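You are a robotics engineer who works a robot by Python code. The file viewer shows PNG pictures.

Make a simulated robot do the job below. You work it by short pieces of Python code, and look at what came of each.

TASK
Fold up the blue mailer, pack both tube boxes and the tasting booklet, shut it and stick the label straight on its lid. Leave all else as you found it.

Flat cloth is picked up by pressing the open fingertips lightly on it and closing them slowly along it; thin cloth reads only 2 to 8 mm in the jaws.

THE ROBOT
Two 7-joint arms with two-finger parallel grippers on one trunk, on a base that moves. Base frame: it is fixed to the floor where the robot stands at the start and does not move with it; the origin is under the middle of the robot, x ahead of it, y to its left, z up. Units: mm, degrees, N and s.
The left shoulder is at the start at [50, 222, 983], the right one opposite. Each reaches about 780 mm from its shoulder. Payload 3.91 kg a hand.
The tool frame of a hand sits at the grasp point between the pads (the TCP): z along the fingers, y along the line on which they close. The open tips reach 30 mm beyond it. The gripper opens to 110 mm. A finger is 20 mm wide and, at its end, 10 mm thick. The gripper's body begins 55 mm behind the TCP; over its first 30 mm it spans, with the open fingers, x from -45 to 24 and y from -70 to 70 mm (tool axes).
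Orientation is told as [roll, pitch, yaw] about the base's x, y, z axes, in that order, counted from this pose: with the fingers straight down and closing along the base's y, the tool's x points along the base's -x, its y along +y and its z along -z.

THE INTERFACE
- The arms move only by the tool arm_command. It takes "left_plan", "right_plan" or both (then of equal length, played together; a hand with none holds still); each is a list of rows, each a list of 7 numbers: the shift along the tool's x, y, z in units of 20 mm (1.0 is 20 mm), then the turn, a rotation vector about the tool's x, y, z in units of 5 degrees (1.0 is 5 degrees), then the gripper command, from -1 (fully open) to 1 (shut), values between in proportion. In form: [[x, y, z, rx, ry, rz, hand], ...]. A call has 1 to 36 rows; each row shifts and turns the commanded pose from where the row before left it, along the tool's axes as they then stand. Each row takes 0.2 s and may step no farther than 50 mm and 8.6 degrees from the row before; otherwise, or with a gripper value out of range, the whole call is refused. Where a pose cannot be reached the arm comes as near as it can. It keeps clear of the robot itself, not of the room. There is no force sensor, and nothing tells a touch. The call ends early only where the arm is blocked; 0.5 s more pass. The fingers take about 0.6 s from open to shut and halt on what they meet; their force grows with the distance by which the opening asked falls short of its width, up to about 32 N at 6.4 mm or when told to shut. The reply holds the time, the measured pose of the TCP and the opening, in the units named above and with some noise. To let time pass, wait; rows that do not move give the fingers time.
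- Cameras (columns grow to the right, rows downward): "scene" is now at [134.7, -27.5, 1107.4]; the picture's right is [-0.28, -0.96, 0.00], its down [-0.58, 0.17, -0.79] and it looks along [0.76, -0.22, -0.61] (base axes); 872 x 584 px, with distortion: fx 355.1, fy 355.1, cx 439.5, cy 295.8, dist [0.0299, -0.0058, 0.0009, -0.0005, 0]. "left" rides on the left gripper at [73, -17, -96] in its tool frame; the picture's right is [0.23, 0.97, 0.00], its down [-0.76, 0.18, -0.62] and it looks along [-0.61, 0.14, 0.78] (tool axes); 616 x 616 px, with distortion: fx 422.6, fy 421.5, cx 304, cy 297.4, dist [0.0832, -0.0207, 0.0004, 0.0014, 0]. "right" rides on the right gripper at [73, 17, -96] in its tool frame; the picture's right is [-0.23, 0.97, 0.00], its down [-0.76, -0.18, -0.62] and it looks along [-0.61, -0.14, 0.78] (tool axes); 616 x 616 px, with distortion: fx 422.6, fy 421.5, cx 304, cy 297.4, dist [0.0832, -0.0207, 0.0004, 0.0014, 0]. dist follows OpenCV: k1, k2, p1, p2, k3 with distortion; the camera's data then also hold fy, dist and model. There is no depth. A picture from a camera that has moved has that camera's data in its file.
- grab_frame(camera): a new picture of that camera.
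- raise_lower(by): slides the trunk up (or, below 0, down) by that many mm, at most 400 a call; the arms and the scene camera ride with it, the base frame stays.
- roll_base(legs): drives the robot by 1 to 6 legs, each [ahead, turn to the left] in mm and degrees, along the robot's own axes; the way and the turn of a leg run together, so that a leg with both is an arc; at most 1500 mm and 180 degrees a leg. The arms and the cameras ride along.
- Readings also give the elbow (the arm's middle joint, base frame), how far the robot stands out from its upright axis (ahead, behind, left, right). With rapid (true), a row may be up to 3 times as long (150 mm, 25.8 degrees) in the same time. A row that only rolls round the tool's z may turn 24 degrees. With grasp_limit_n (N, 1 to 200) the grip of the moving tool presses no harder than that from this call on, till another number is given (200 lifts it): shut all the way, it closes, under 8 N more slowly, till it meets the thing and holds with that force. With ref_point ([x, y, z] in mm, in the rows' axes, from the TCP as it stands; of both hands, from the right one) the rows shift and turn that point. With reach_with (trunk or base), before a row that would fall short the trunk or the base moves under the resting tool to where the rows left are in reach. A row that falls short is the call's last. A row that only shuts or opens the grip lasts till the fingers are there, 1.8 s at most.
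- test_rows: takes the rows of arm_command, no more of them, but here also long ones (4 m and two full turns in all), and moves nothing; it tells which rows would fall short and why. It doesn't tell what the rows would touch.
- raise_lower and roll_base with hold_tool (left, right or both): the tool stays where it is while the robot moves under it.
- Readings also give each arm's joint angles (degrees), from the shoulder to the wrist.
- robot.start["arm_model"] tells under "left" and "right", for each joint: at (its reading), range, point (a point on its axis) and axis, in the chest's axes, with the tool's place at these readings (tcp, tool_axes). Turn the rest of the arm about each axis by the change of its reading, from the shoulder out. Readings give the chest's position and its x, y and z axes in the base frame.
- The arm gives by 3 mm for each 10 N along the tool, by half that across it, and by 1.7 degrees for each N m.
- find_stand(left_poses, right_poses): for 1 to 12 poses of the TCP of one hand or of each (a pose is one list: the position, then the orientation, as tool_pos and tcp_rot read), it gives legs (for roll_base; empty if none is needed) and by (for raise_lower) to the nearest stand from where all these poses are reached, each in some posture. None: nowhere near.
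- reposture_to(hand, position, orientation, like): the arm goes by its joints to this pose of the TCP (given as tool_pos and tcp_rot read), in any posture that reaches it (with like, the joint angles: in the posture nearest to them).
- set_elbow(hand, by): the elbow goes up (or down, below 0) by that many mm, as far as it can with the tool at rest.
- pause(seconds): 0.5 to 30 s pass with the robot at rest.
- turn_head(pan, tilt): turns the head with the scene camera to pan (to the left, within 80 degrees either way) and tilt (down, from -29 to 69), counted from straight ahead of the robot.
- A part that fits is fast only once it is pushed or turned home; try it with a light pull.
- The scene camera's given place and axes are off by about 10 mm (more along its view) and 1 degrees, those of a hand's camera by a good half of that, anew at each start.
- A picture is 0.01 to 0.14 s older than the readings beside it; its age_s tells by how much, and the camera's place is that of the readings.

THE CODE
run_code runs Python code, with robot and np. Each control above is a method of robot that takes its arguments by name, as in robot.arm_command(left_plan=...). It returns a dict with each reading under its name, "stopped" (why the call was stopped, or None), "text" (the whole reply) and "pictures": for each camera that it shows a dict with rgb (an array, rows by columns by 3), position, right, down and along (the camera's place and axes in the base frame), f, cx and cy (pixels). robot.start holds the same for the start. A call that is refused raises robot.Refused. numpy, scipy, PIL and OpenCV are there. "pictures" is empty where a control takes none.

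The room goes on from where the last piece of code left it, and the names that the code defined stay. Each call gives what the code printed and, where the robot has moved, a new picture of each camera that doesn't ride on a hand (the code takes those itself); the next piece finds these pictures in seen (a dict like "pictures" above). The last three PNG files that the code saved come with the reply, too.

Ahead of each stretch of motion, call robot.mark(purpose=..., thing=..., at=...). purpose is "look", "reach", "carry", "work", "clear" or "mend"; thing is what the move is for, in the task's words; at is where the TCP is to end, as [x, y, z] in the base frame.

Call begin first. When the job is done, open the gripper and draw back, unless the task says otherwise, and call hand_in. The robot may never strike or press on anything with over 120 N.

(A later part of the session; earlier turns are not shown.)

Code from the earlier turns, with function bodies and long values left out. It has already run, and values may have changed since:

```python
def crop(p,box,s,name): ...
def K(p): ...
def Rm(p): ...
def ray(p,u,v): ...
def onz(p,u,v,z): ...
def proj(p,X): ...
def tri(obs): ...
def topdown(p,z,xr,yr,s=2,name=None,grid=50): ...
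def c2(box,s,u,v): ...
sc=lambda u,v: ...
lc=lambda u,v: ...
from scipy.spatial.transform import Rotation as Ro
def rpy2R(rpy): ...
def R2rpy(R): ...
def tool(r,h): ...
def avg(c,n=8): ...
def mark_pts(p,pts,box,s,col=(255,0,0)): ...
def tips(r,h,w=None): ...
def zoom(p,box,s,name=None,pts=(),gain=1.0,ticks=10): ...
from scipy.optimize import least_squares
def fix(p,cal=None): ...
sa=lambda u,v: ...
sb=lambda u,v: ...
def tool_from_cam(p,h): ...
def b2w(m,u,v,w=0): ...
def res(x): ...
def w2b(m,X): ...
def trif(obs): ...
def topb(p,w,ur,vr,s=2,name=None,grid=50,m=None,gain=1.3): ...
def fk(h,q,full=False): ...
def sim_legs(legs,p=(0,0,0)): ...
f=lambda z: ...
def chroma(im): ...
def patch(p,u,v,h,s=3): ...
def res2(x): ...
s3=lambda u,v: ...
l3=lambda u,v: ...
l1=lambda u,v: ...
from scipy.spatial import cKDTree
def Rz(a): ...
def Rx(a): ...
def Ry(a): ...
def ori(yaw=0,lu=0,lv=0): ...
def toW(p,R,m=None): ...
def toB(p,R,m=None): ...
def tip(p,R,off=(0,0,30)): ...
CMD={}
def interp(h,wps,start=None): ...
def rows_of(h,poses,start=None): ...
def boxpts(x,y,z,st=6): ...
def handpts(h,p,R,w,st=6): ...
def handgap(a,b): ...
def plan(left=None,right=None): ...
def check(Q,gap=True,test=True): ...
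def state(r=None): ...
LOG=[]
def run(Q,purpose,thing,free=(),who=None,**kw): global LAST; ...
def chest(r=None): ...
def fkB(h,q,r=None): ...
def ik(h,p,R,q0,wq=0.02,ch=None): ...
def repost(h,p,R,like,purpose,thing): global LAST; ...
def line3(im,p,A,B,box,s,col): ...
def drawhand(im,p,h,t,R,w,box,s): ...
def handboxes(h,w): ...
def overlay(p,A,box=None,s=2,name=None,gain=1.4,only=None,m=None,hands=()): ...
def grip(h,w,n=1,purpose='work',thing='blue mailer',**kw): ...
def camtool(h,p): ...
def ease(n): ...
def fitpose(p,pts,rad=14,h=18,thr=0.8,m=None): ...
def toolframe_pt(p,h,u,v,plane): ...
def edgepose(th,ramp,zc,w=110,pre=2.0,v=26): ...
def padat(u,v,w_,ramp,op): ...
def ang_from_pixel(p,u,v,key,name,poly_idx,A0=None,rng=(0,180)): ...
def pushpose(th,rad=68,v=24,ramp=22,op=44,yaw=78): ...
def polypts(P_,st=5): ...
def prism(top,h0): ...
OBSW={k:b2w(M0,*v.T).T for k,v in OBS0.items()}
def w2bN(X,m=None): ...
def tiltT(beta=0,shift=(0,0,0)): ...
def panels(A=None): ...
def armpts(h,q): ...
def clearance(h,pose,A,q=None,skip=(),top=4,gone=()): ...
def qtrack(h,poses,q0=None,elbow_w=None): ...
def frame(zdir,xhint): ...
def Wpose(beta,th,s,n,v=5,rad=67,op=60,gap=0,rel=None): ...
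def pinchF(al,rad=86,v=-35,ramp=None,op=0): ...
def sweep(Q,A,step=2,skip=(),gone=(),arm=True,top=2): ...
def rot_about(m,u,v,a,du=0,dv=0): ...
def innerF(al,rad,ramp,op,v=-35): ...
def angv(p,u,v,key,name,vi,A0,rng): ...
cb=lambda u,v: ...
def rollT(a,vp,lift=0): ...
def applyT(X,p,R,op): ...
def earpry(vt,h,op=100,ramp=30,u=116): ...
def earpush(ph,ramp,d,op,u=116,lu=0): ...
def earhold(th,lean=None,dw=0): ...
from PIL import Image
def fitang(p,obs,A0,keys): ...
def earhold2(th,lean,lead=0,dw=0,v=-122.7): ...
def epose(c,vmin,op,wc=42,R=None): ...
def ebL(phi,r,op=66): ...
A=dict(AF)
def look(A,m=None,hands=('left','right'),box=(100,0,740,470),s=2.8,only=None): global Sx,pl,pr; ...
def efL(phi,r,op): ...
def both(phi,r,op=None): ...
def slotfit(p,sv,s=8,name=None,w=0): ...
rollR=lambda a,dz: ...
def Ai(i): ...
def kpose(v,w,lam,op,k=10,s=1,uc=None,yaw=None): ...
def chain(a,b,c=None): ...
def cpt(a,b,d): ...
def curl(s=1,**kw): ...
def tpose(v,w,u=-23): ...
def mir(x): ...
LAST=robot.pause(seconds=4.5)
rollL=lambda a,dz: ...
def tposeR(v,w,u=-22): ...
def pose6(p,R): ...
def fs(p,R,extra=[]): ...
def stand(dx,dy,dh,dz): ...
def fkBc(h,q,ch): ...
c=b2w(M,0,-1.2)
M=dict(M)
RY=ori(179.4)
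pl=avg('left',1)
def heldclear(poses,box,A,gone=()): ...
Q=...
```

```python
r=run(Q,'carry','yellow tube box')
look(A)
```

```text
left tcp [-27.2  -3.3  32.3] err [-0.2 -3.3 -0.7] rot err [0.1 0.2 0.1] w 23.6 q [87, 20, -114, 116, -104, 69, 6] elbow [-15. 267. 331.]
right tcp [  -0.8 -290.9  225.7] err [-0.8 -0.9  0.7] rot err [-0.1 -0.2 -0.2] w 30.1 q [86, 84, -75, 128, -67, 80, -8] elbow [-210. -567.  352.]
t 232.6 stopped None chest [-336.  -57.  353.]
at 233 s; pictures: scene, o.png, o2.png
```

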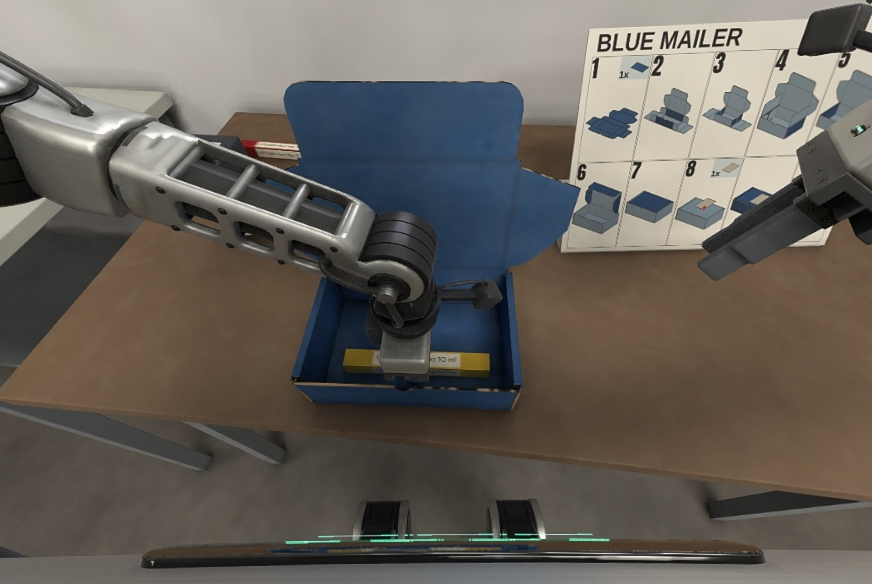

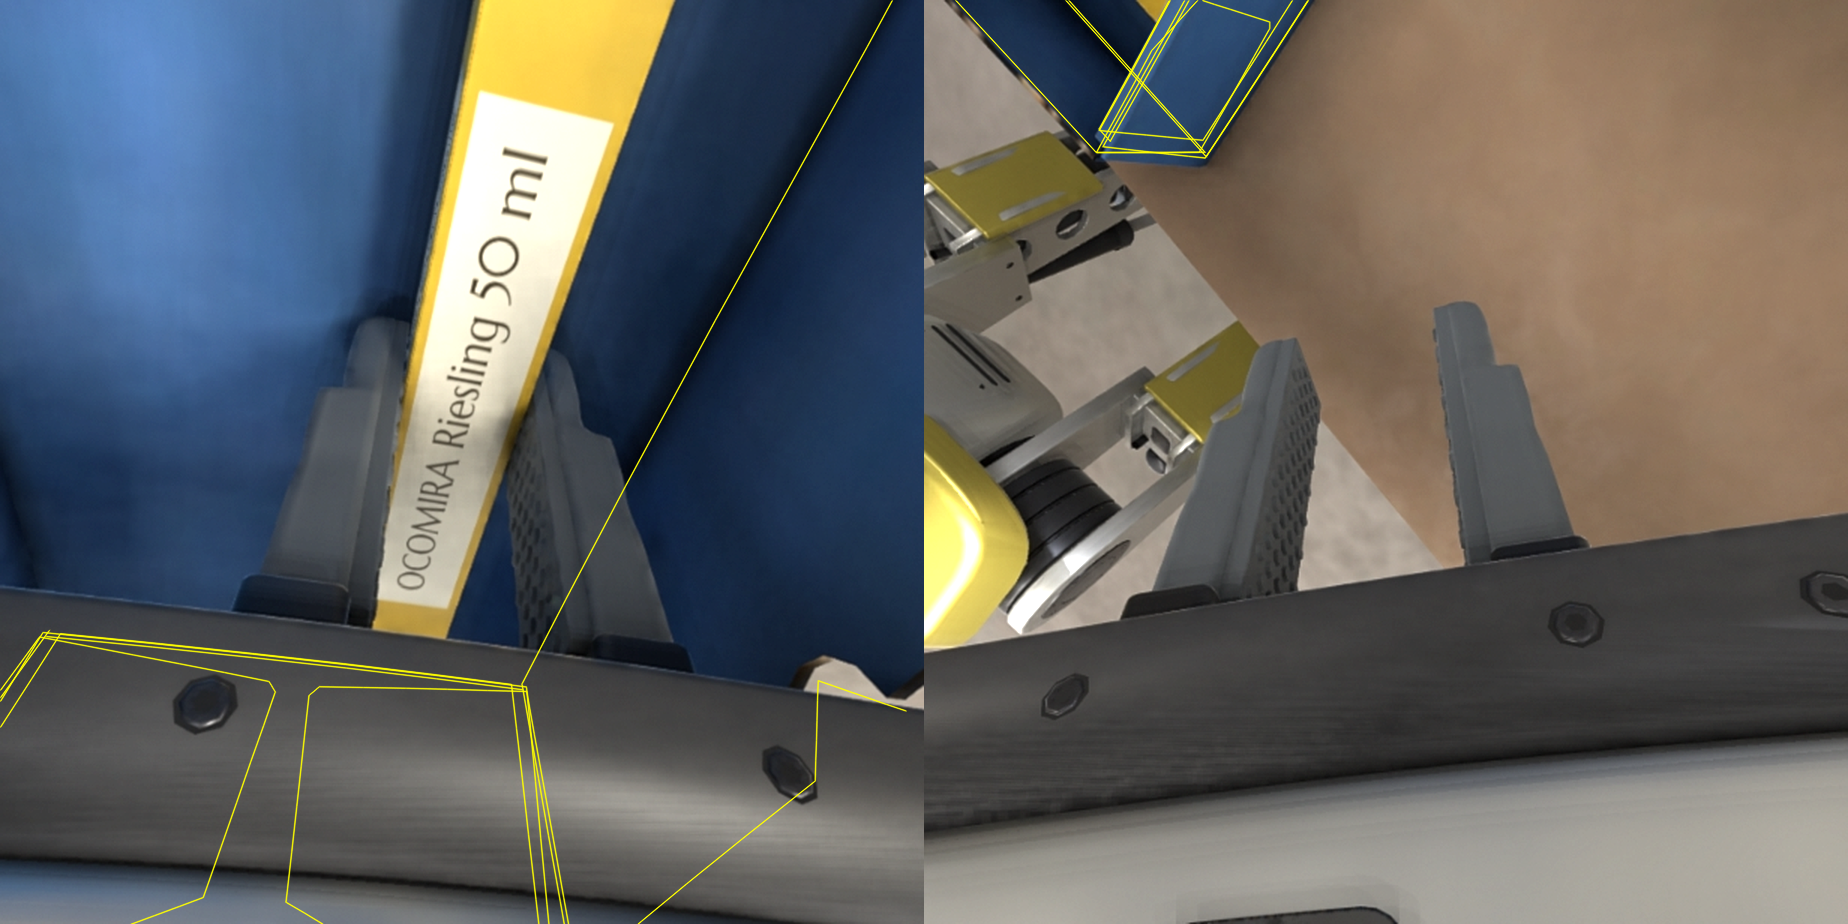

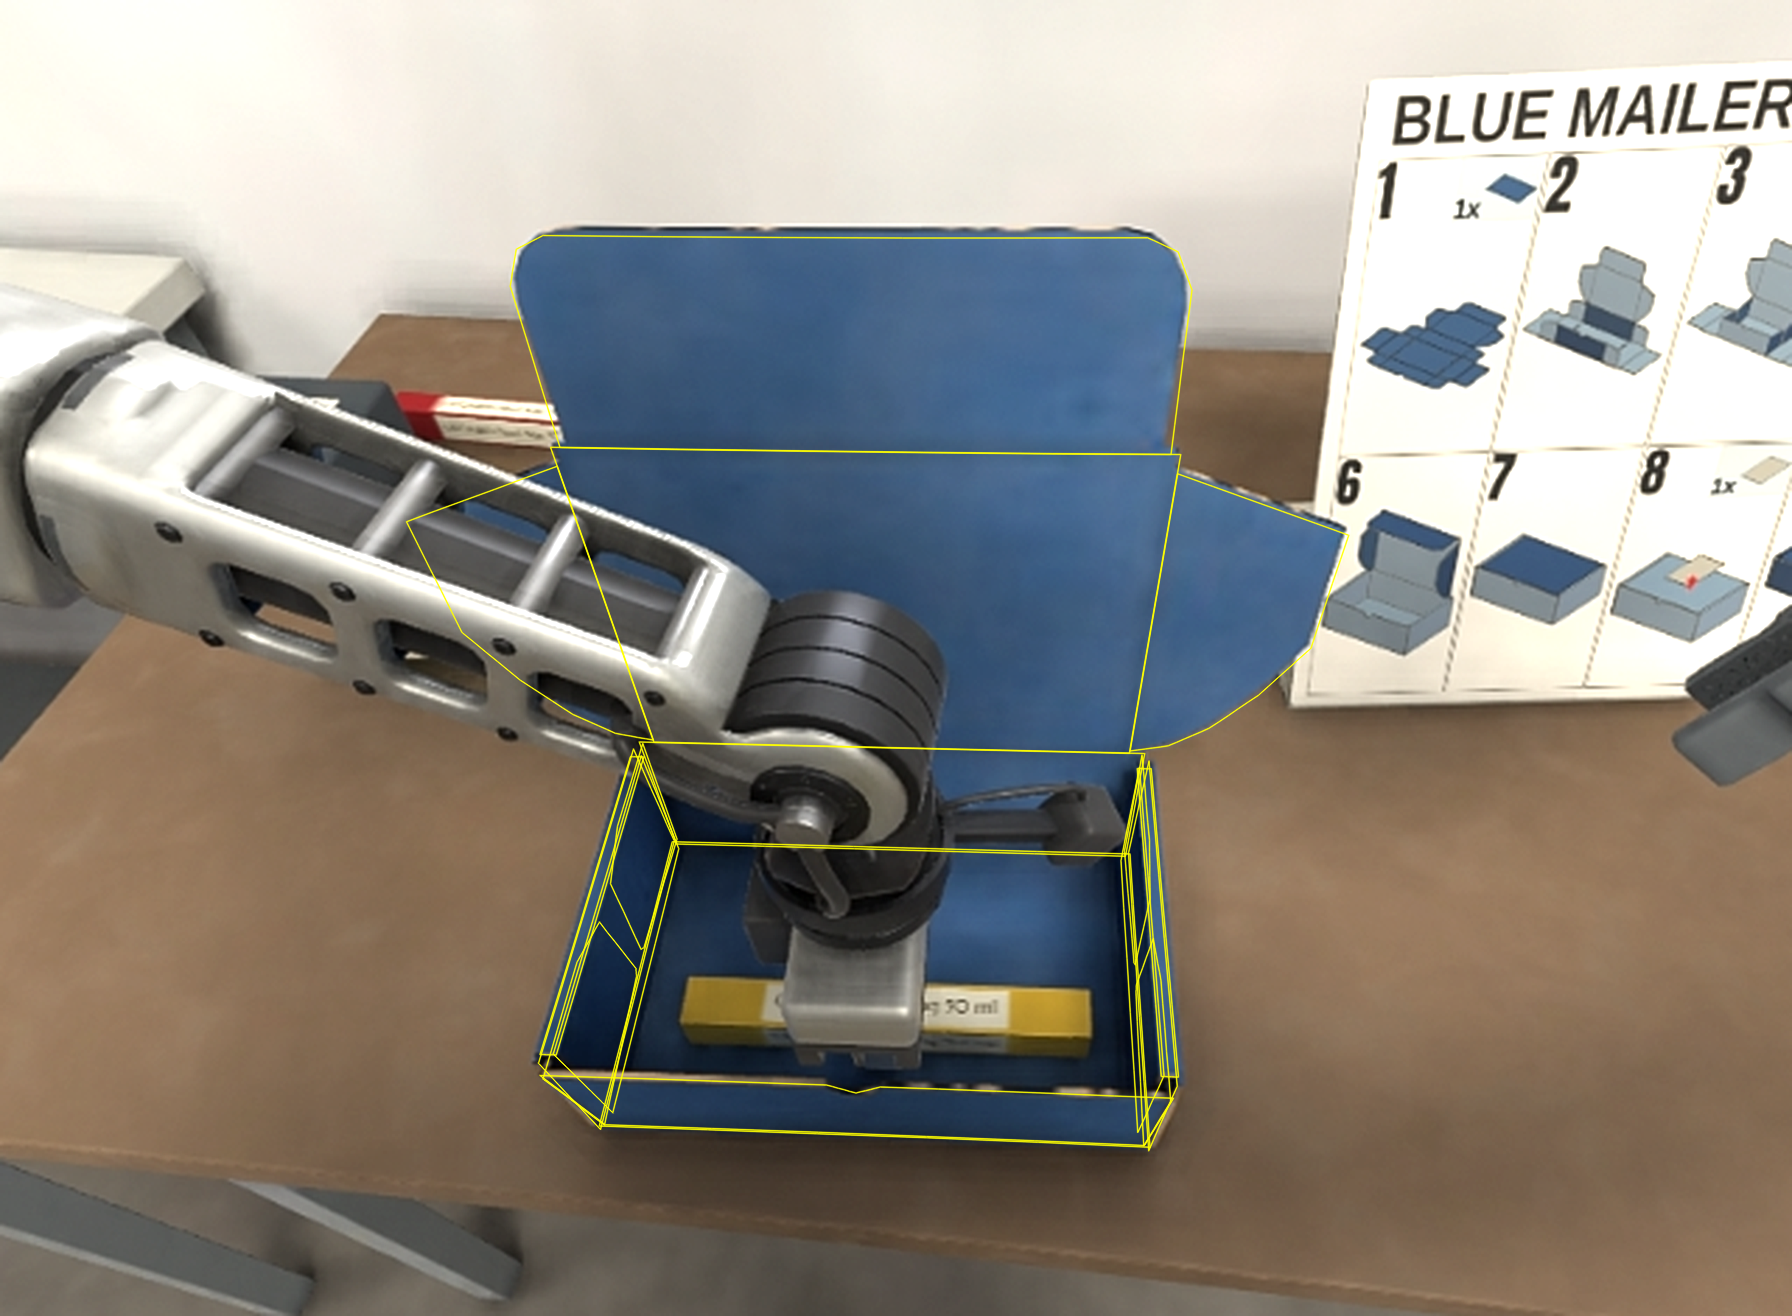

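```python
del OBSW['yellow']
ch=stand(63.3,-8.3,-15,-80); print(w2b(M,ch[0]))
c0,A0_=chest(); hd0=np.degrees(np.arctan2(A0_[1,0],A0_[0,0]))
RG=ori(90,lu=-23)
pw,Rw=toW(np.array([420,308,135.]),RG)
pre_w=c0+Rz(hd0)@ch[1].T@(pw-ch[0]); pre_R=Rz(hd0)@ch[1].T@Rw
pp,Rp=toB(pre_w,pre_R); print(pp)
q=np.array(LAST['left_joint angles'],float)
for p_ in ([420,308,135.],np.array([451,310,7.])-RG@[0,0,28]):
    q,e=ik('left',np.array(p_),RG,[100,45,-100,40,-86,70,-85],ch=ch); pts=fkBc('left',q,ch); print(q.round(),round(e,1),pts[3].round(),np.linalg.norm(pts[5]-pts[1]).round())
Q=plan(left=[(2,np.array([-27,-1,33.]),ori(90),44),(3,np.array([-27,8,122.]),ori(90),46),(5,np.array([-12,215,165.]),ori(94,lu=-3),50),(10,pp,Rp,55)])
check(Q); sweep({'left':Q['left'][3:]},A)
```

```text
[-272.33786939  -62.37521805  272.52796789]
[236.89947375 479.52155683 215.        ]
[ 100.   53. -101.   49.  -87.   69.  -82.] 0.0 [ 58. 326. 301.] 549.0
[ 85.  45. -99.  34. -82.  58. -90.] 0.0 [ 81. 292. 252.] 571.0
left 20 max step 53.2 mm 2.3 deg
hand gap ((164, 'cam', 'tip-1'), 2) end ((650, 'cam', 'cam'), 19)
every row is in reach
left [(24, 'fin+1', 'f', 0), (24, 'tip+1', 'f', 0), (43, 'tip+1', 'iL', 4), (43, 'tip+1', 'sL', 4), (44, 'tip+1', 'mL', 4), (45, 'tip+1', 'efL', 4), (61, 'rail', 'dL', 6), (63, 'tip+1', 'base', 0)] q_end [ 100.   53. -103.   49.  -86.   68.  -82.]
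at 233 s; pictures: scene
```

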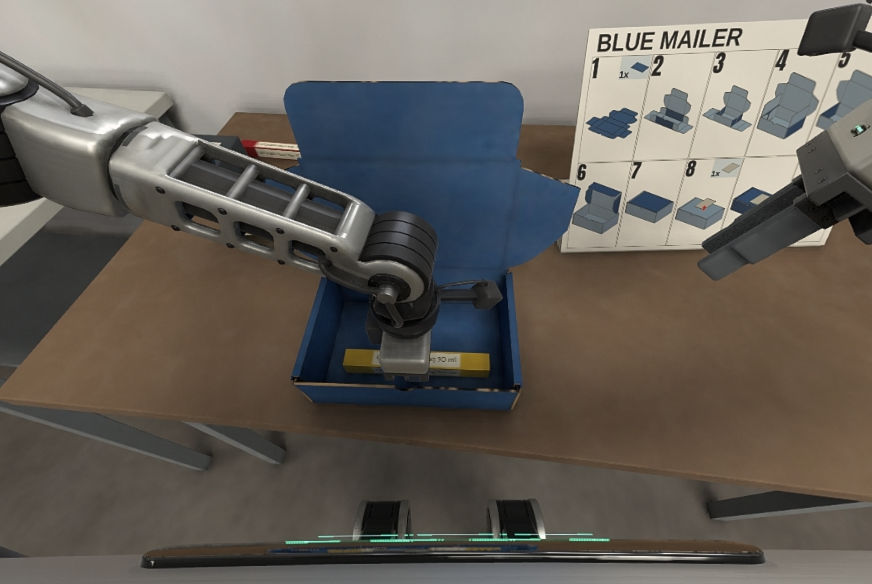

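```python
Q=plan(left=[(2,np.array([-27,-1,33.]),ori(90),44),(3,np.array([-27,8,122.]),ori(90),46),(6,np.array([-12,215,165.]),ori(94,lu=-3),50),(10,pp,Rp,55)])
check(Q,gap=False)
r=run({'left':Q['left'][:5]},'clear','yellow tube box')
r=run({'left':Q['left'][5:]},'reach','red tube box')
def resync(r):
    global LAST
    LAST=r; LOG.append(r)
    for h in('left','right'): CMD[h][0],CMD[h][1]=tool(r,h)
    state(r)
robot.mark(purpose='reach',thing='red tube box',at=[round(float(a),1) for a in pw])
r=robot.roll_base(legs=[[64,-15]]); resync(r)
if not r['stopped']:
    r=robot.raise_lower(by=-80); resync(r)
Sx=avg('scene',3); pl=avg('left',3)
overlay(Sx,A,None,2,'o2.png')
Image.fromarray(pl['rgb'].astype(np.uint8)).resize((924,924)).save('h.png')
```

```text
left 21 max step 49.2 mm 2.3 deg
every row is in reach
left tcp [-26.6   5.8 122.8] err [ 0.4 -2.2  0.8] rot err [ 0.  -0.1  0.1] w 45.6 q [98, 24, -106, 122, -90, 76, 4] elbow [-25. 288. 384.]
right tcp [  -0.7 -290.7  225.7] err [-0.7 -0.7  0.7] rot err [-0.1 -0.2 -0.1] w 30.1 q [86, 84, -75, 128, -67, 80, -8] elbow [-210. -566.  354.]
t 234.3 stopped None chest [-336.  -58.  350.]
left tcp [234.9 476.8 214.7] err [-2.  -2.7 -0.3] rot err [-0.3  0.3 -0.1] w 54.6 q [102, 54, -104, 51, -85, 68, -81] elbow [-119.  407.  380.]
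right tcp [  -0.7 -290.9  225.6] err [-0.7 -0.9  0.6] rot err [-0.1 -0.2 -0.2] w 30.1 q [86, 84, -75, 128, -67, 80, -8] elbow [-207. -566.  350.]
t 238.0 stopped None chest [-334.  -57.  350.]
left tcp [415.1 306.  213.8] err [0. 0. 0.] rot err [0. 0. 0.] w 54.6 q [102, 54, -104, 51, -85, 68, -81] elbow [ 51. 331. 380.]
right tcp [  -9.  -374.4  225.3] err [0. 0. 0.] rot err [0. 0. 0.] w 30.1 q [86, 84, -75, 128, -67, 80, -7] elbow [-281. -591.  350.]
t 239.6 stopped None chest [-273.  -63.  349.]
left tcp [416.  307.  134.3] err [0. 0. 0.] rot err [0. 0. 0.] w 54.6 q [101, 54, -103, 51, -86, 68, -81] elbow [ 53. 333. 304.]
right tcp [  -9.  -374.   145.3] err [0. 0. 0.] rot err [0. 0. 0.] w 30.1 q [84, 84, -74, 128, -67, 80, -7] elbow [-279. -588.  272.]
t 241.2 stopped None chest [-273.  -63.  271.]
at 241 s; pictures: scene, o2.png, h.png
```

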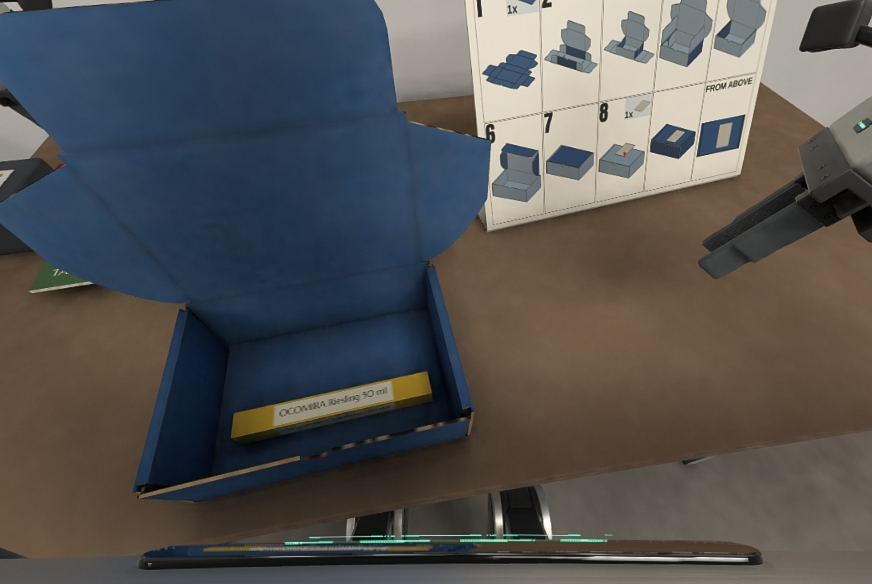

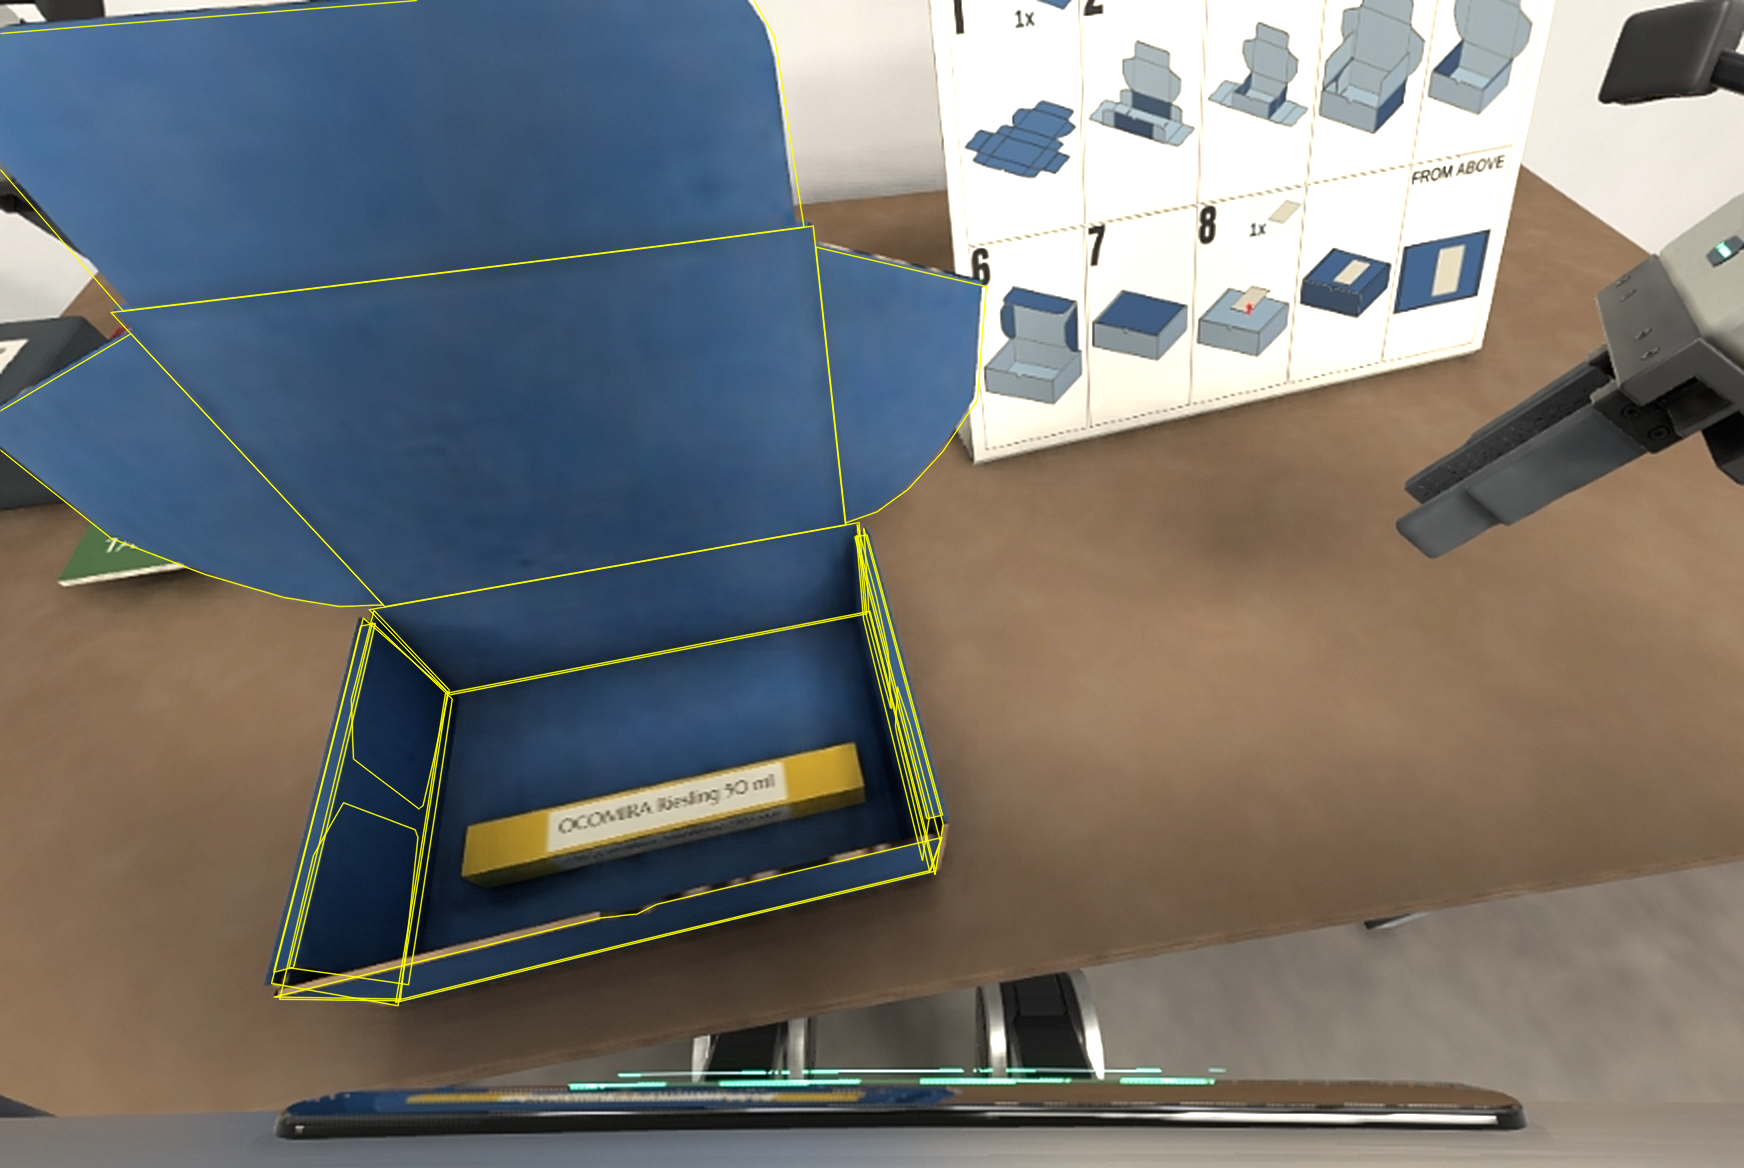

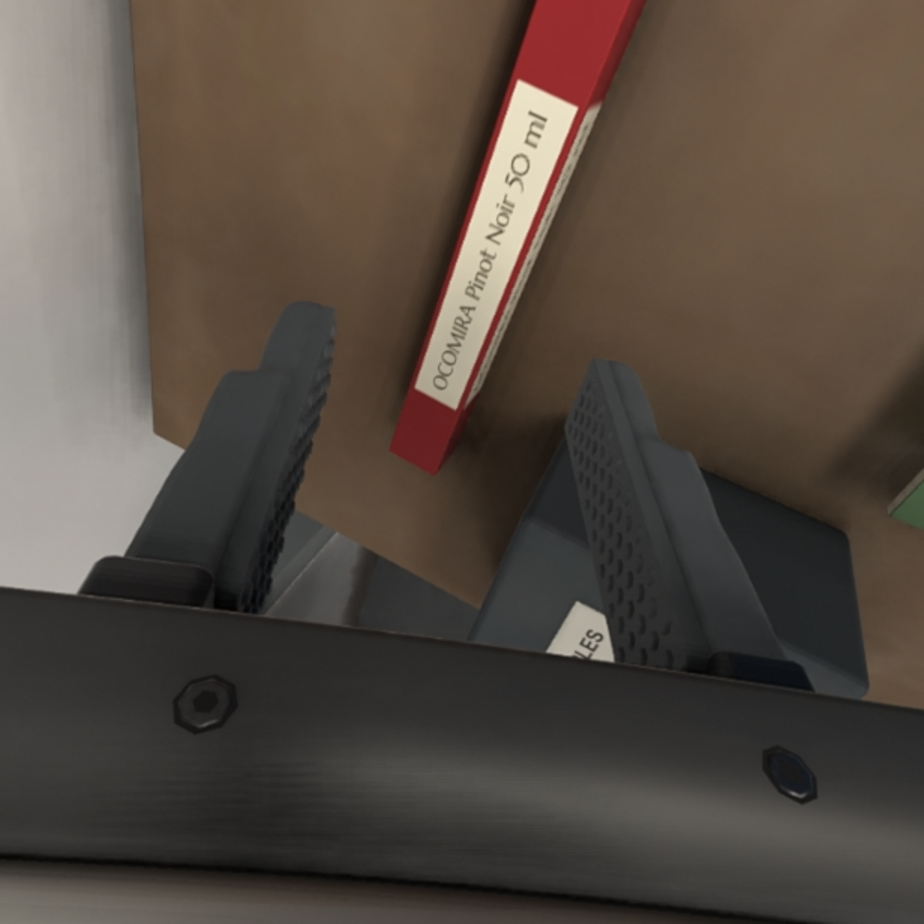

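```python
ql=fix(pl)
P_=lambda X,Y,w:w2b(M,onz(ql,X/1.5,Y/1.5,M['z']+w))
end=np.array([P_(391,450,22),P_(435,474,22)]); lab=np.array([P_(519,80,22),P_(578,107,22),P_(457,410,22),P_(415,388,22)])
print(end.round(1),lab.round(1),lab.mean(0).round(1))
d=(lab[2]+lab[3]-lab[0]-lab[1])/2; print(np.linalg.norm(d),np.degrees(np.arctan2(d[1],d[0])),np.linalg.norm(end[0]-end[1]))
print('disp',[P_(X,Y,w).round().tolist() for X,Y,w in((527,517,71),(865,690,71),(848,533,-2),(567,420,-2))])
```

```text
[[471.3 411.8  22. ]
 [449.1 413.9  22. ]] [[454.7 263.4  22. ]
 [436.1 265.2  22. ]
 [447.1 377.7  22. ]
 [466.4 376.   22. ]] [451.1 320.6  22. ]
113.0663913924237 84.27214538682767 22.251835909797464
disp [[403.0, 370.0, 71.0], [298.0, 376.0, 71.0], [296.0, 376.0, -2.0], [407.0, 377.0, -2.0]]
at 241 s; pictures: none, as the robot has not moved
```

```python
RG=Rz(-5.7)@ori(90,lu=-21); cg=np.array([450.3,313,0.])
pg=lambda w:cg+[0,0,w]+np.array([0.995,-0.1,0])*(10-w)*np.tan(np.radians(21))-RG@[0,0,30]
Q=plan(left=[(4,pg(35),RG,46),(2,pg(12),RG,44)])
check(Q); sweep(Q,A,step=1)
r=run(Q,'reach','red tube box')
pl=avg('left',1); a=pl['rgb'].copy()
r=run(plan(left=[(2,pg(9.5),RG,24),(2,pg(9.5),RG,0)]),'reach','red tube box',grasp_limit_n=14)
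pl=avg('left',1); Image.fromarray(np.hstack([a,pl['rgb']]).astype(np.uint8)).save('h.png')
```

```text
left 6 max step 24.3 mm 1.5 deg
hand gap ((650, 'cam', 'cam'), 0) end ((674, 'cam', 'cam'), 5)
every row is in reach
left [(3, 'tip+1', 'table', 5), (6, 'tip-1', 'red', 5), (10, 'tip+1', 'red', 5), (17, 'bump', 'disp', 5), (47, 'fin+1', 'disp', 2), (52, 'tip+1', 'disp', 1)] q_end [  86.   42.  -99.   26.  -77.   62. -102.]
left tcp [437.2 316.6  38.9] err [-1.7  2.5 -1.1] rot err [-0.3  0.3  0.1] w 43.9 q [86, 43, -98, 27, -77, 62, -102] elbow [ 87. 279. 252.]
right tcp [  -9.1 -374.   144.8] err [-0.1 -0.  -0.5] rot err [0. 0. 0.] w 30.1 q [84, 84, -74, 128, -67, 80, -7] elbow [-280. -585.  272.]
t 243.5 stopped None chest [-273.  -63.  271.]
left tcp [438.5 314.8  39.4] err [-1.2  0.7  1.9] rot err [-0.3  0.2  0.1] w 27.8 q [86, 42, -98, 25, -77, 62, -102] elbow [ 90. 278. 248.]
right tcp [  -9.3 -374.1  144.8] err [-0.3 -0.2 -0.5] rot err [0. 0. 0.] w 30.1 q [84, 84, -74, 128, -67, 80, -7] elbow [-280. -585.  272.]
t 245.0 stopped None chest [-273.  -63.  271.]
at 245 s; pictures: scene, h.png
```

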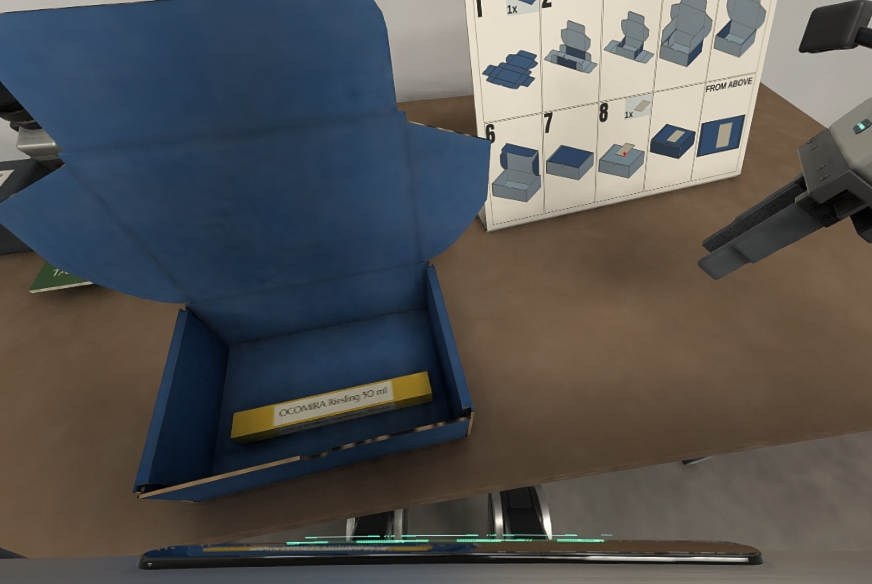

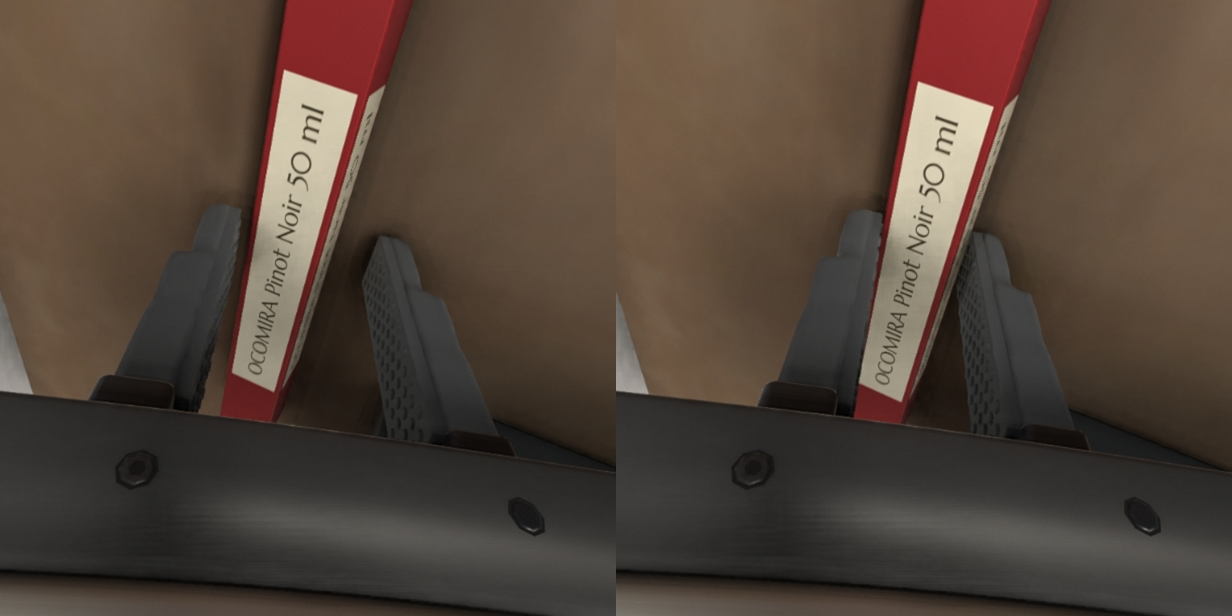

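```python
del OBSW['red']
p0,R0b=toB(*CMD['left'][:2])
Q=plan(left=[(2,p0+[-2,0,22],RG,0),(4,np.array([412,310,140.]),RG,0)])
check(Q,gap=False); heldclear(Q['left'],((-102,88),(-16,16),(10,40)),A)
r=run(Q,'carry','red tube box')
pl=avg('left',1); Image.fromarray(pl['rgb'].astype(np.uint8)).save('h.png')
```

```text
left 6 max step 28.2 mm 0.0 deg
every row is in reach
held [((26, 3), 'disp'), ((117, 0), 'book'), ((305, 5), 'dL'), ((321, 5), 'lid'), ((327, 5), 'b'), ((327, 5), 'ebL'), ((331, 5), 'sL')]
left tcp [412.4 311.1 141.2] err [0.4 1.1 1.2] rot err [-0.3  0.4 -0.2] w 25.9 q [100, 53, -100, 47, -84, 72, -90] elbow [ 60. 326. 300.]
right tcp [  -9.1 -374.   144.8] err [-0.1 -0.  -0.5] rot err [0.1 0.1 0. ] w 30.1 q [84, 84, -74, 128, -67, 80, -7] elbow [-282. -589.  269.]
t 246.6 stopped None chest [-273.  -63.  271.]
at 247 s; pictures: scene, h.png
```

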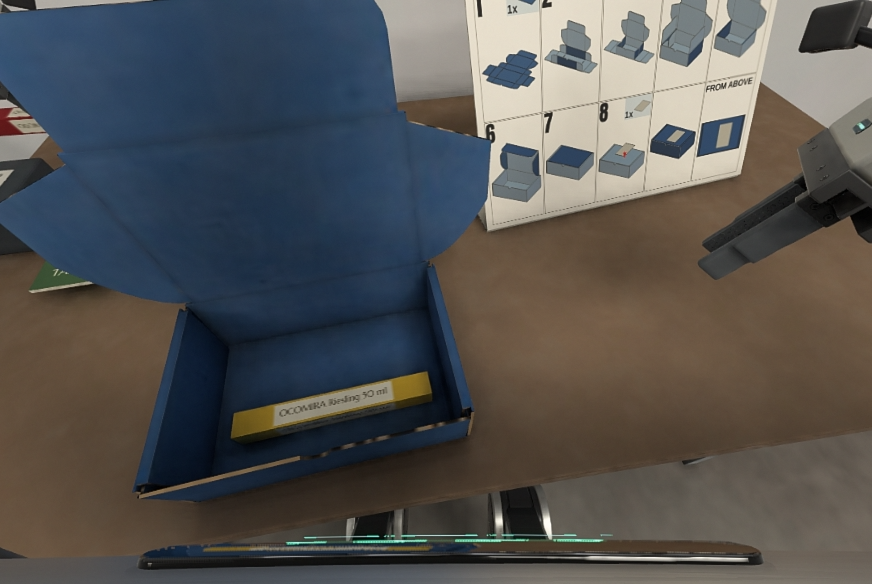

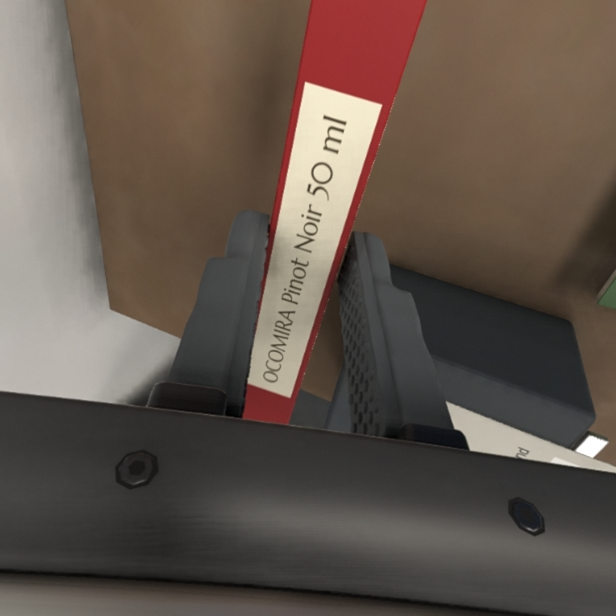

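```python
robot.mark(purpose='carry',thing='red tube box',at=[round(float(a),1) for a in b2w(M,232,480,141)])
r=robot.roll_base(legs=[[-64,15]]); resync(r)
Sx=avg('scene',3); pl=avg('left',3)
overlay(Sx,A,None,2,'o2.png')
Image.fromarray(pl['rgb'].astype(np.uint8)).resize((924,924)).save('h.png')
```

```text
left tcp [231.  476.5 139.7] err [0. 0. 0.] rot err [0. 0. 0.] w 26.0 q [100, 53, -100, 47, -84, 72, -90] elbow [-116.  399.  301.]
right tcp [  -4.2 -294.3  144.8] err [0. 0. 0.] rot err [0. 0. 0.] w 30.1 q [84, 84, -74, 128, -67, 80, -7] elbow [-217. -568.  269.]
t 248.2 stopped None chest [-337.  -57.  270.]
at 248 s; pictures: scene, o2.png, h.png
```

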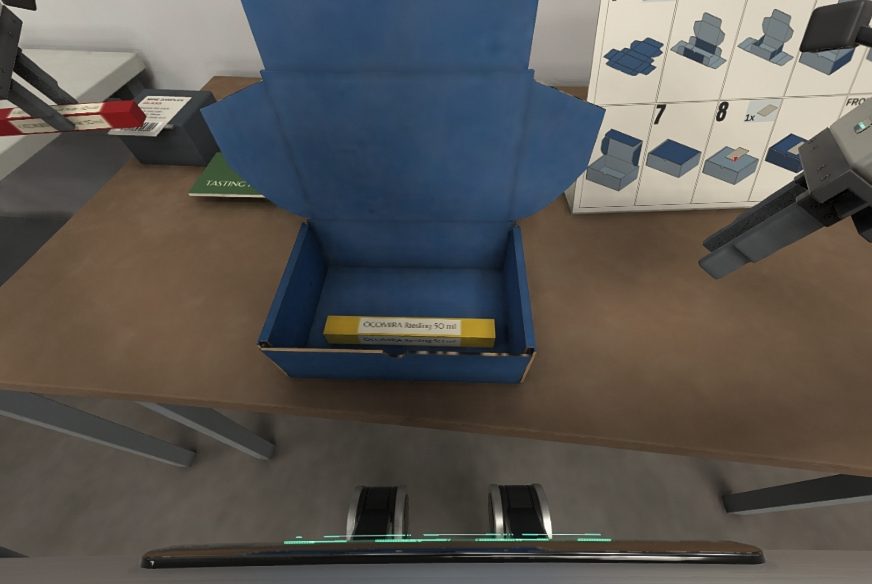

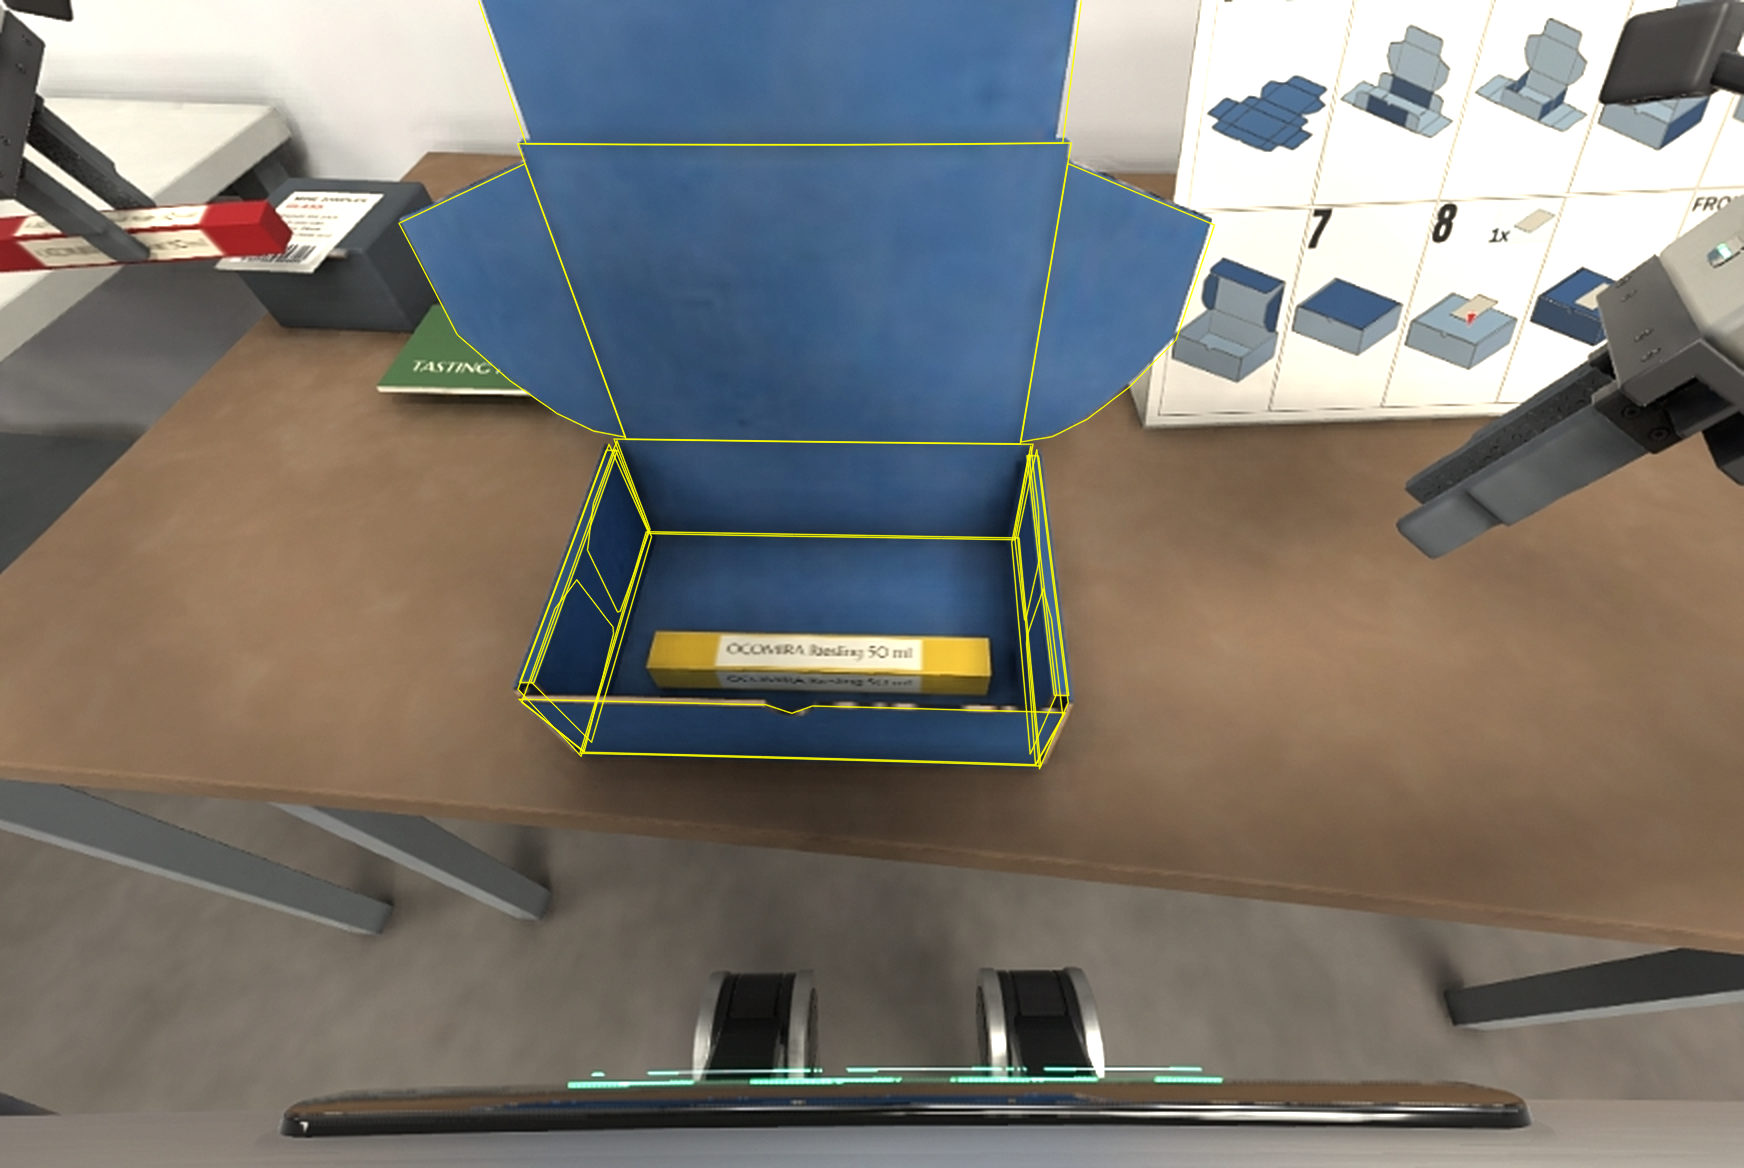

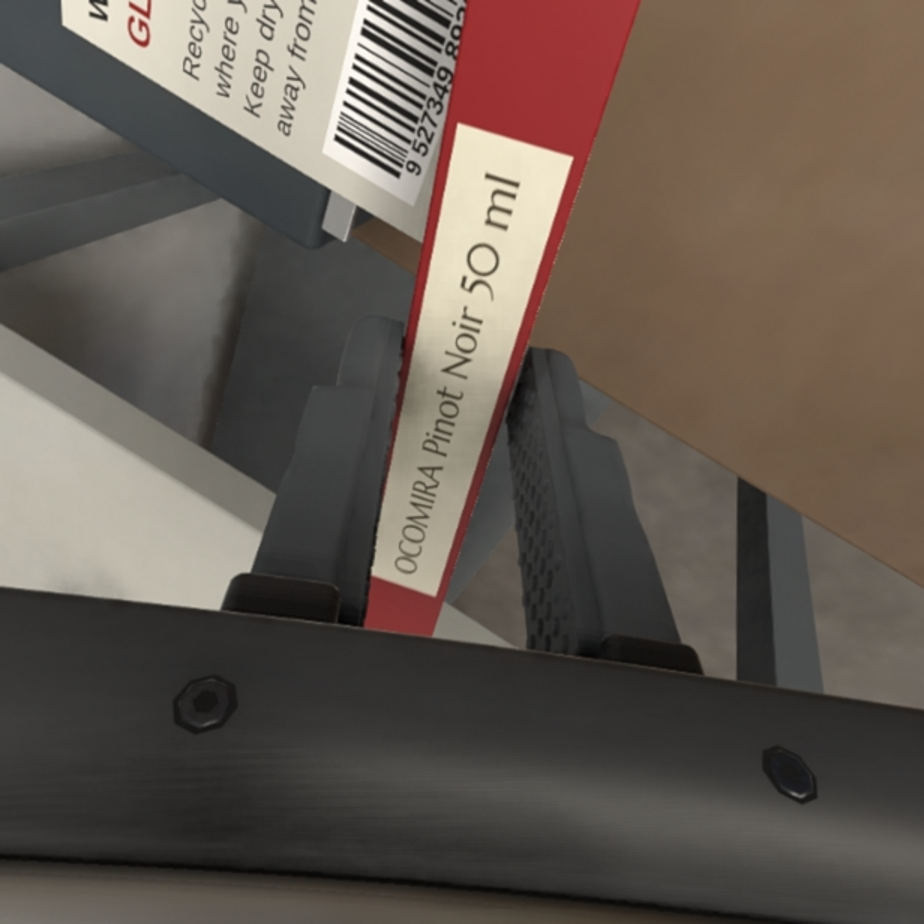

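```python
ql=fix(pl); tpW,tRW=tool(LAST,'left')
uv=np.array([(457,123),(574,157),(436,598),(372,577)])/1.5
obj=np.array([(56.7,-9.7,-12),(56.7,9.7,-12),(-56.7,9.7,-12),(-56.7,-9.7,-12)])
def f(x):
    Rr_=Ro.from_rotvec(x[3:],degrees=True).as_matrix(); pts=(obj@Rr_.T+x[:3])@tRW.T+tpW
    return (proj(ql,pts)-uv).ravel()
s=least_squares(f,[0,0,28,0,0,0]); print(s.x.round(1),s.fun.round(1))
TH=(s.x[:3],Ro.from_rotvec(s.x[3:],degrees=True).as_matrix())
```

```text
[ -7.5   1.   31.1 -13.3  -0.8  -0.3] [ 0.1  0.2 -0.1 -0.1  1.4  0.5 -1.4 -0.6]
at 248 s; pictures: none, as the robot has not moved
```

```python
RPl=ori(90,lu=-11.5); pc=lambda u,v,w:np.array([u,v,w])-RPl@TH[0]
print((RPl@TH[1]).round(2))
Q=plan(left=[(6,np.array([60,372,150.]),ori(95,lu=-15),0),(4,np.array([-5,230,148.]),ori(91,lu=-12),0),(5,pc(5,35,106),RPl,0),(2,pc(20,1,85),RPl,0),(3,pc(27,1,22),RPl,0),(2,pc(27,1,12.3),RPl,0)])
check(Q); sweep(Q,A); heldclear(Q['left'][:-2],((-103,88),(-14,16),(17,45)),A)
```

```text
[[ 0.01 -1.   -0.03]
 [-1.   -0.01  0.01]
 [-0.01  0.03 -1.  ]]
left 22 max step 45.7 mm 1.2 deg
hand gap ((160, 'cam', 'cam'), 16) end ((160, 'cam', 'tip-1'), 21)
every row is in reach
left [(12, 'tip+1', 'base', 21), (14, 'tip+1', 'table', 21), (14, 'tip-1', 'base', 21), (16, 'tip-1', 'table', 21), (27, 'rail', 'lid', 18), (32, 'body', 'lid', 18), (36, 'tip+1', 'iL', 12), (37, 'tip+1', 'mL', 12)] q_end [  98.   22. -106.  119. -102.   76.    6.]
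held [((6, 19), 'base'), ((12, 14), 'iL'), ((12, 14), 'sL'), ((12, 15), 'mL'), ((18, 15), 'ebL'), ((22, 14), 'efL'), ((24, 16), 'mR')]
at 248 s; pictures: scene
```

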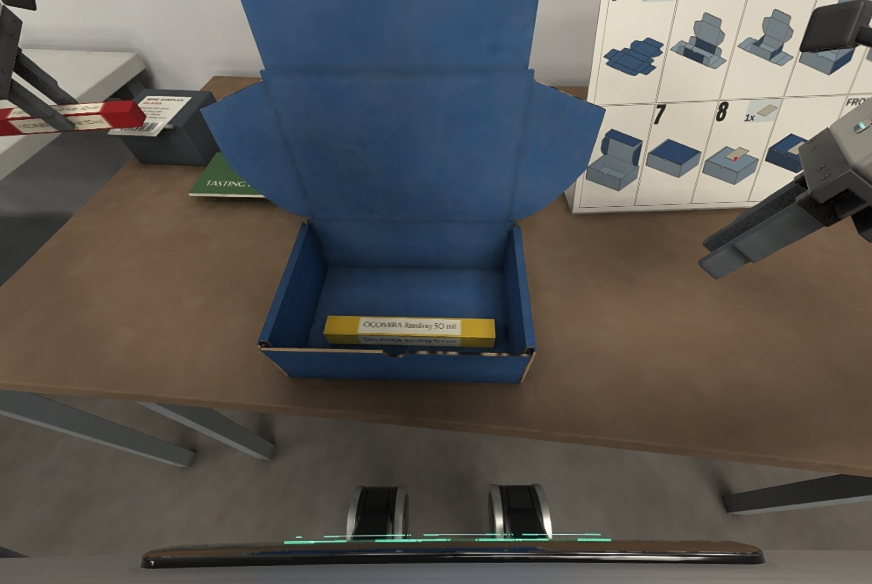

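```python
Q=plan(left=[(6,np.array([60,372,150.]),ori(95,lu=-15),0),(4,np.array([-5,230,150.]),ori(91,lu=-12),0),(5,pc(5,33,113),RPl,0),(2,pc(20,2,88),RPl,0),(3,pc(27,2,22),RPl,0),(2,pc(27,2,12.3),RPl,0)])
check(Q,gap=False)
r=run(Q,'carry','red tube box')
look(A,box=(150,100,650,420),s=3.4)
```

```text
left 22 max step 46.7 mm 1.2 deg
every row is in reach
left tcp [22.9 -4.8 45.9] err [1.1 0.7 2.9] rot err [ 0.1  0.2 -0.1] w 26.0 q [98, 22, -107, 118, -101, 75, 6] elbow [-21. 270. 306.]
right tcp [  -4.5 -294.3  144.7] err [-0.3  0.  -0.1] rot err [0. 0. 0.] w 30.1 q [84, 84, -74, 128, -67, 80, -8] elbow [-214. -568.  273.]
t 252.8 stopped None chest [-338.  -56.  272.]
at 253 s; pictures: scene, o.png, o2.png
```

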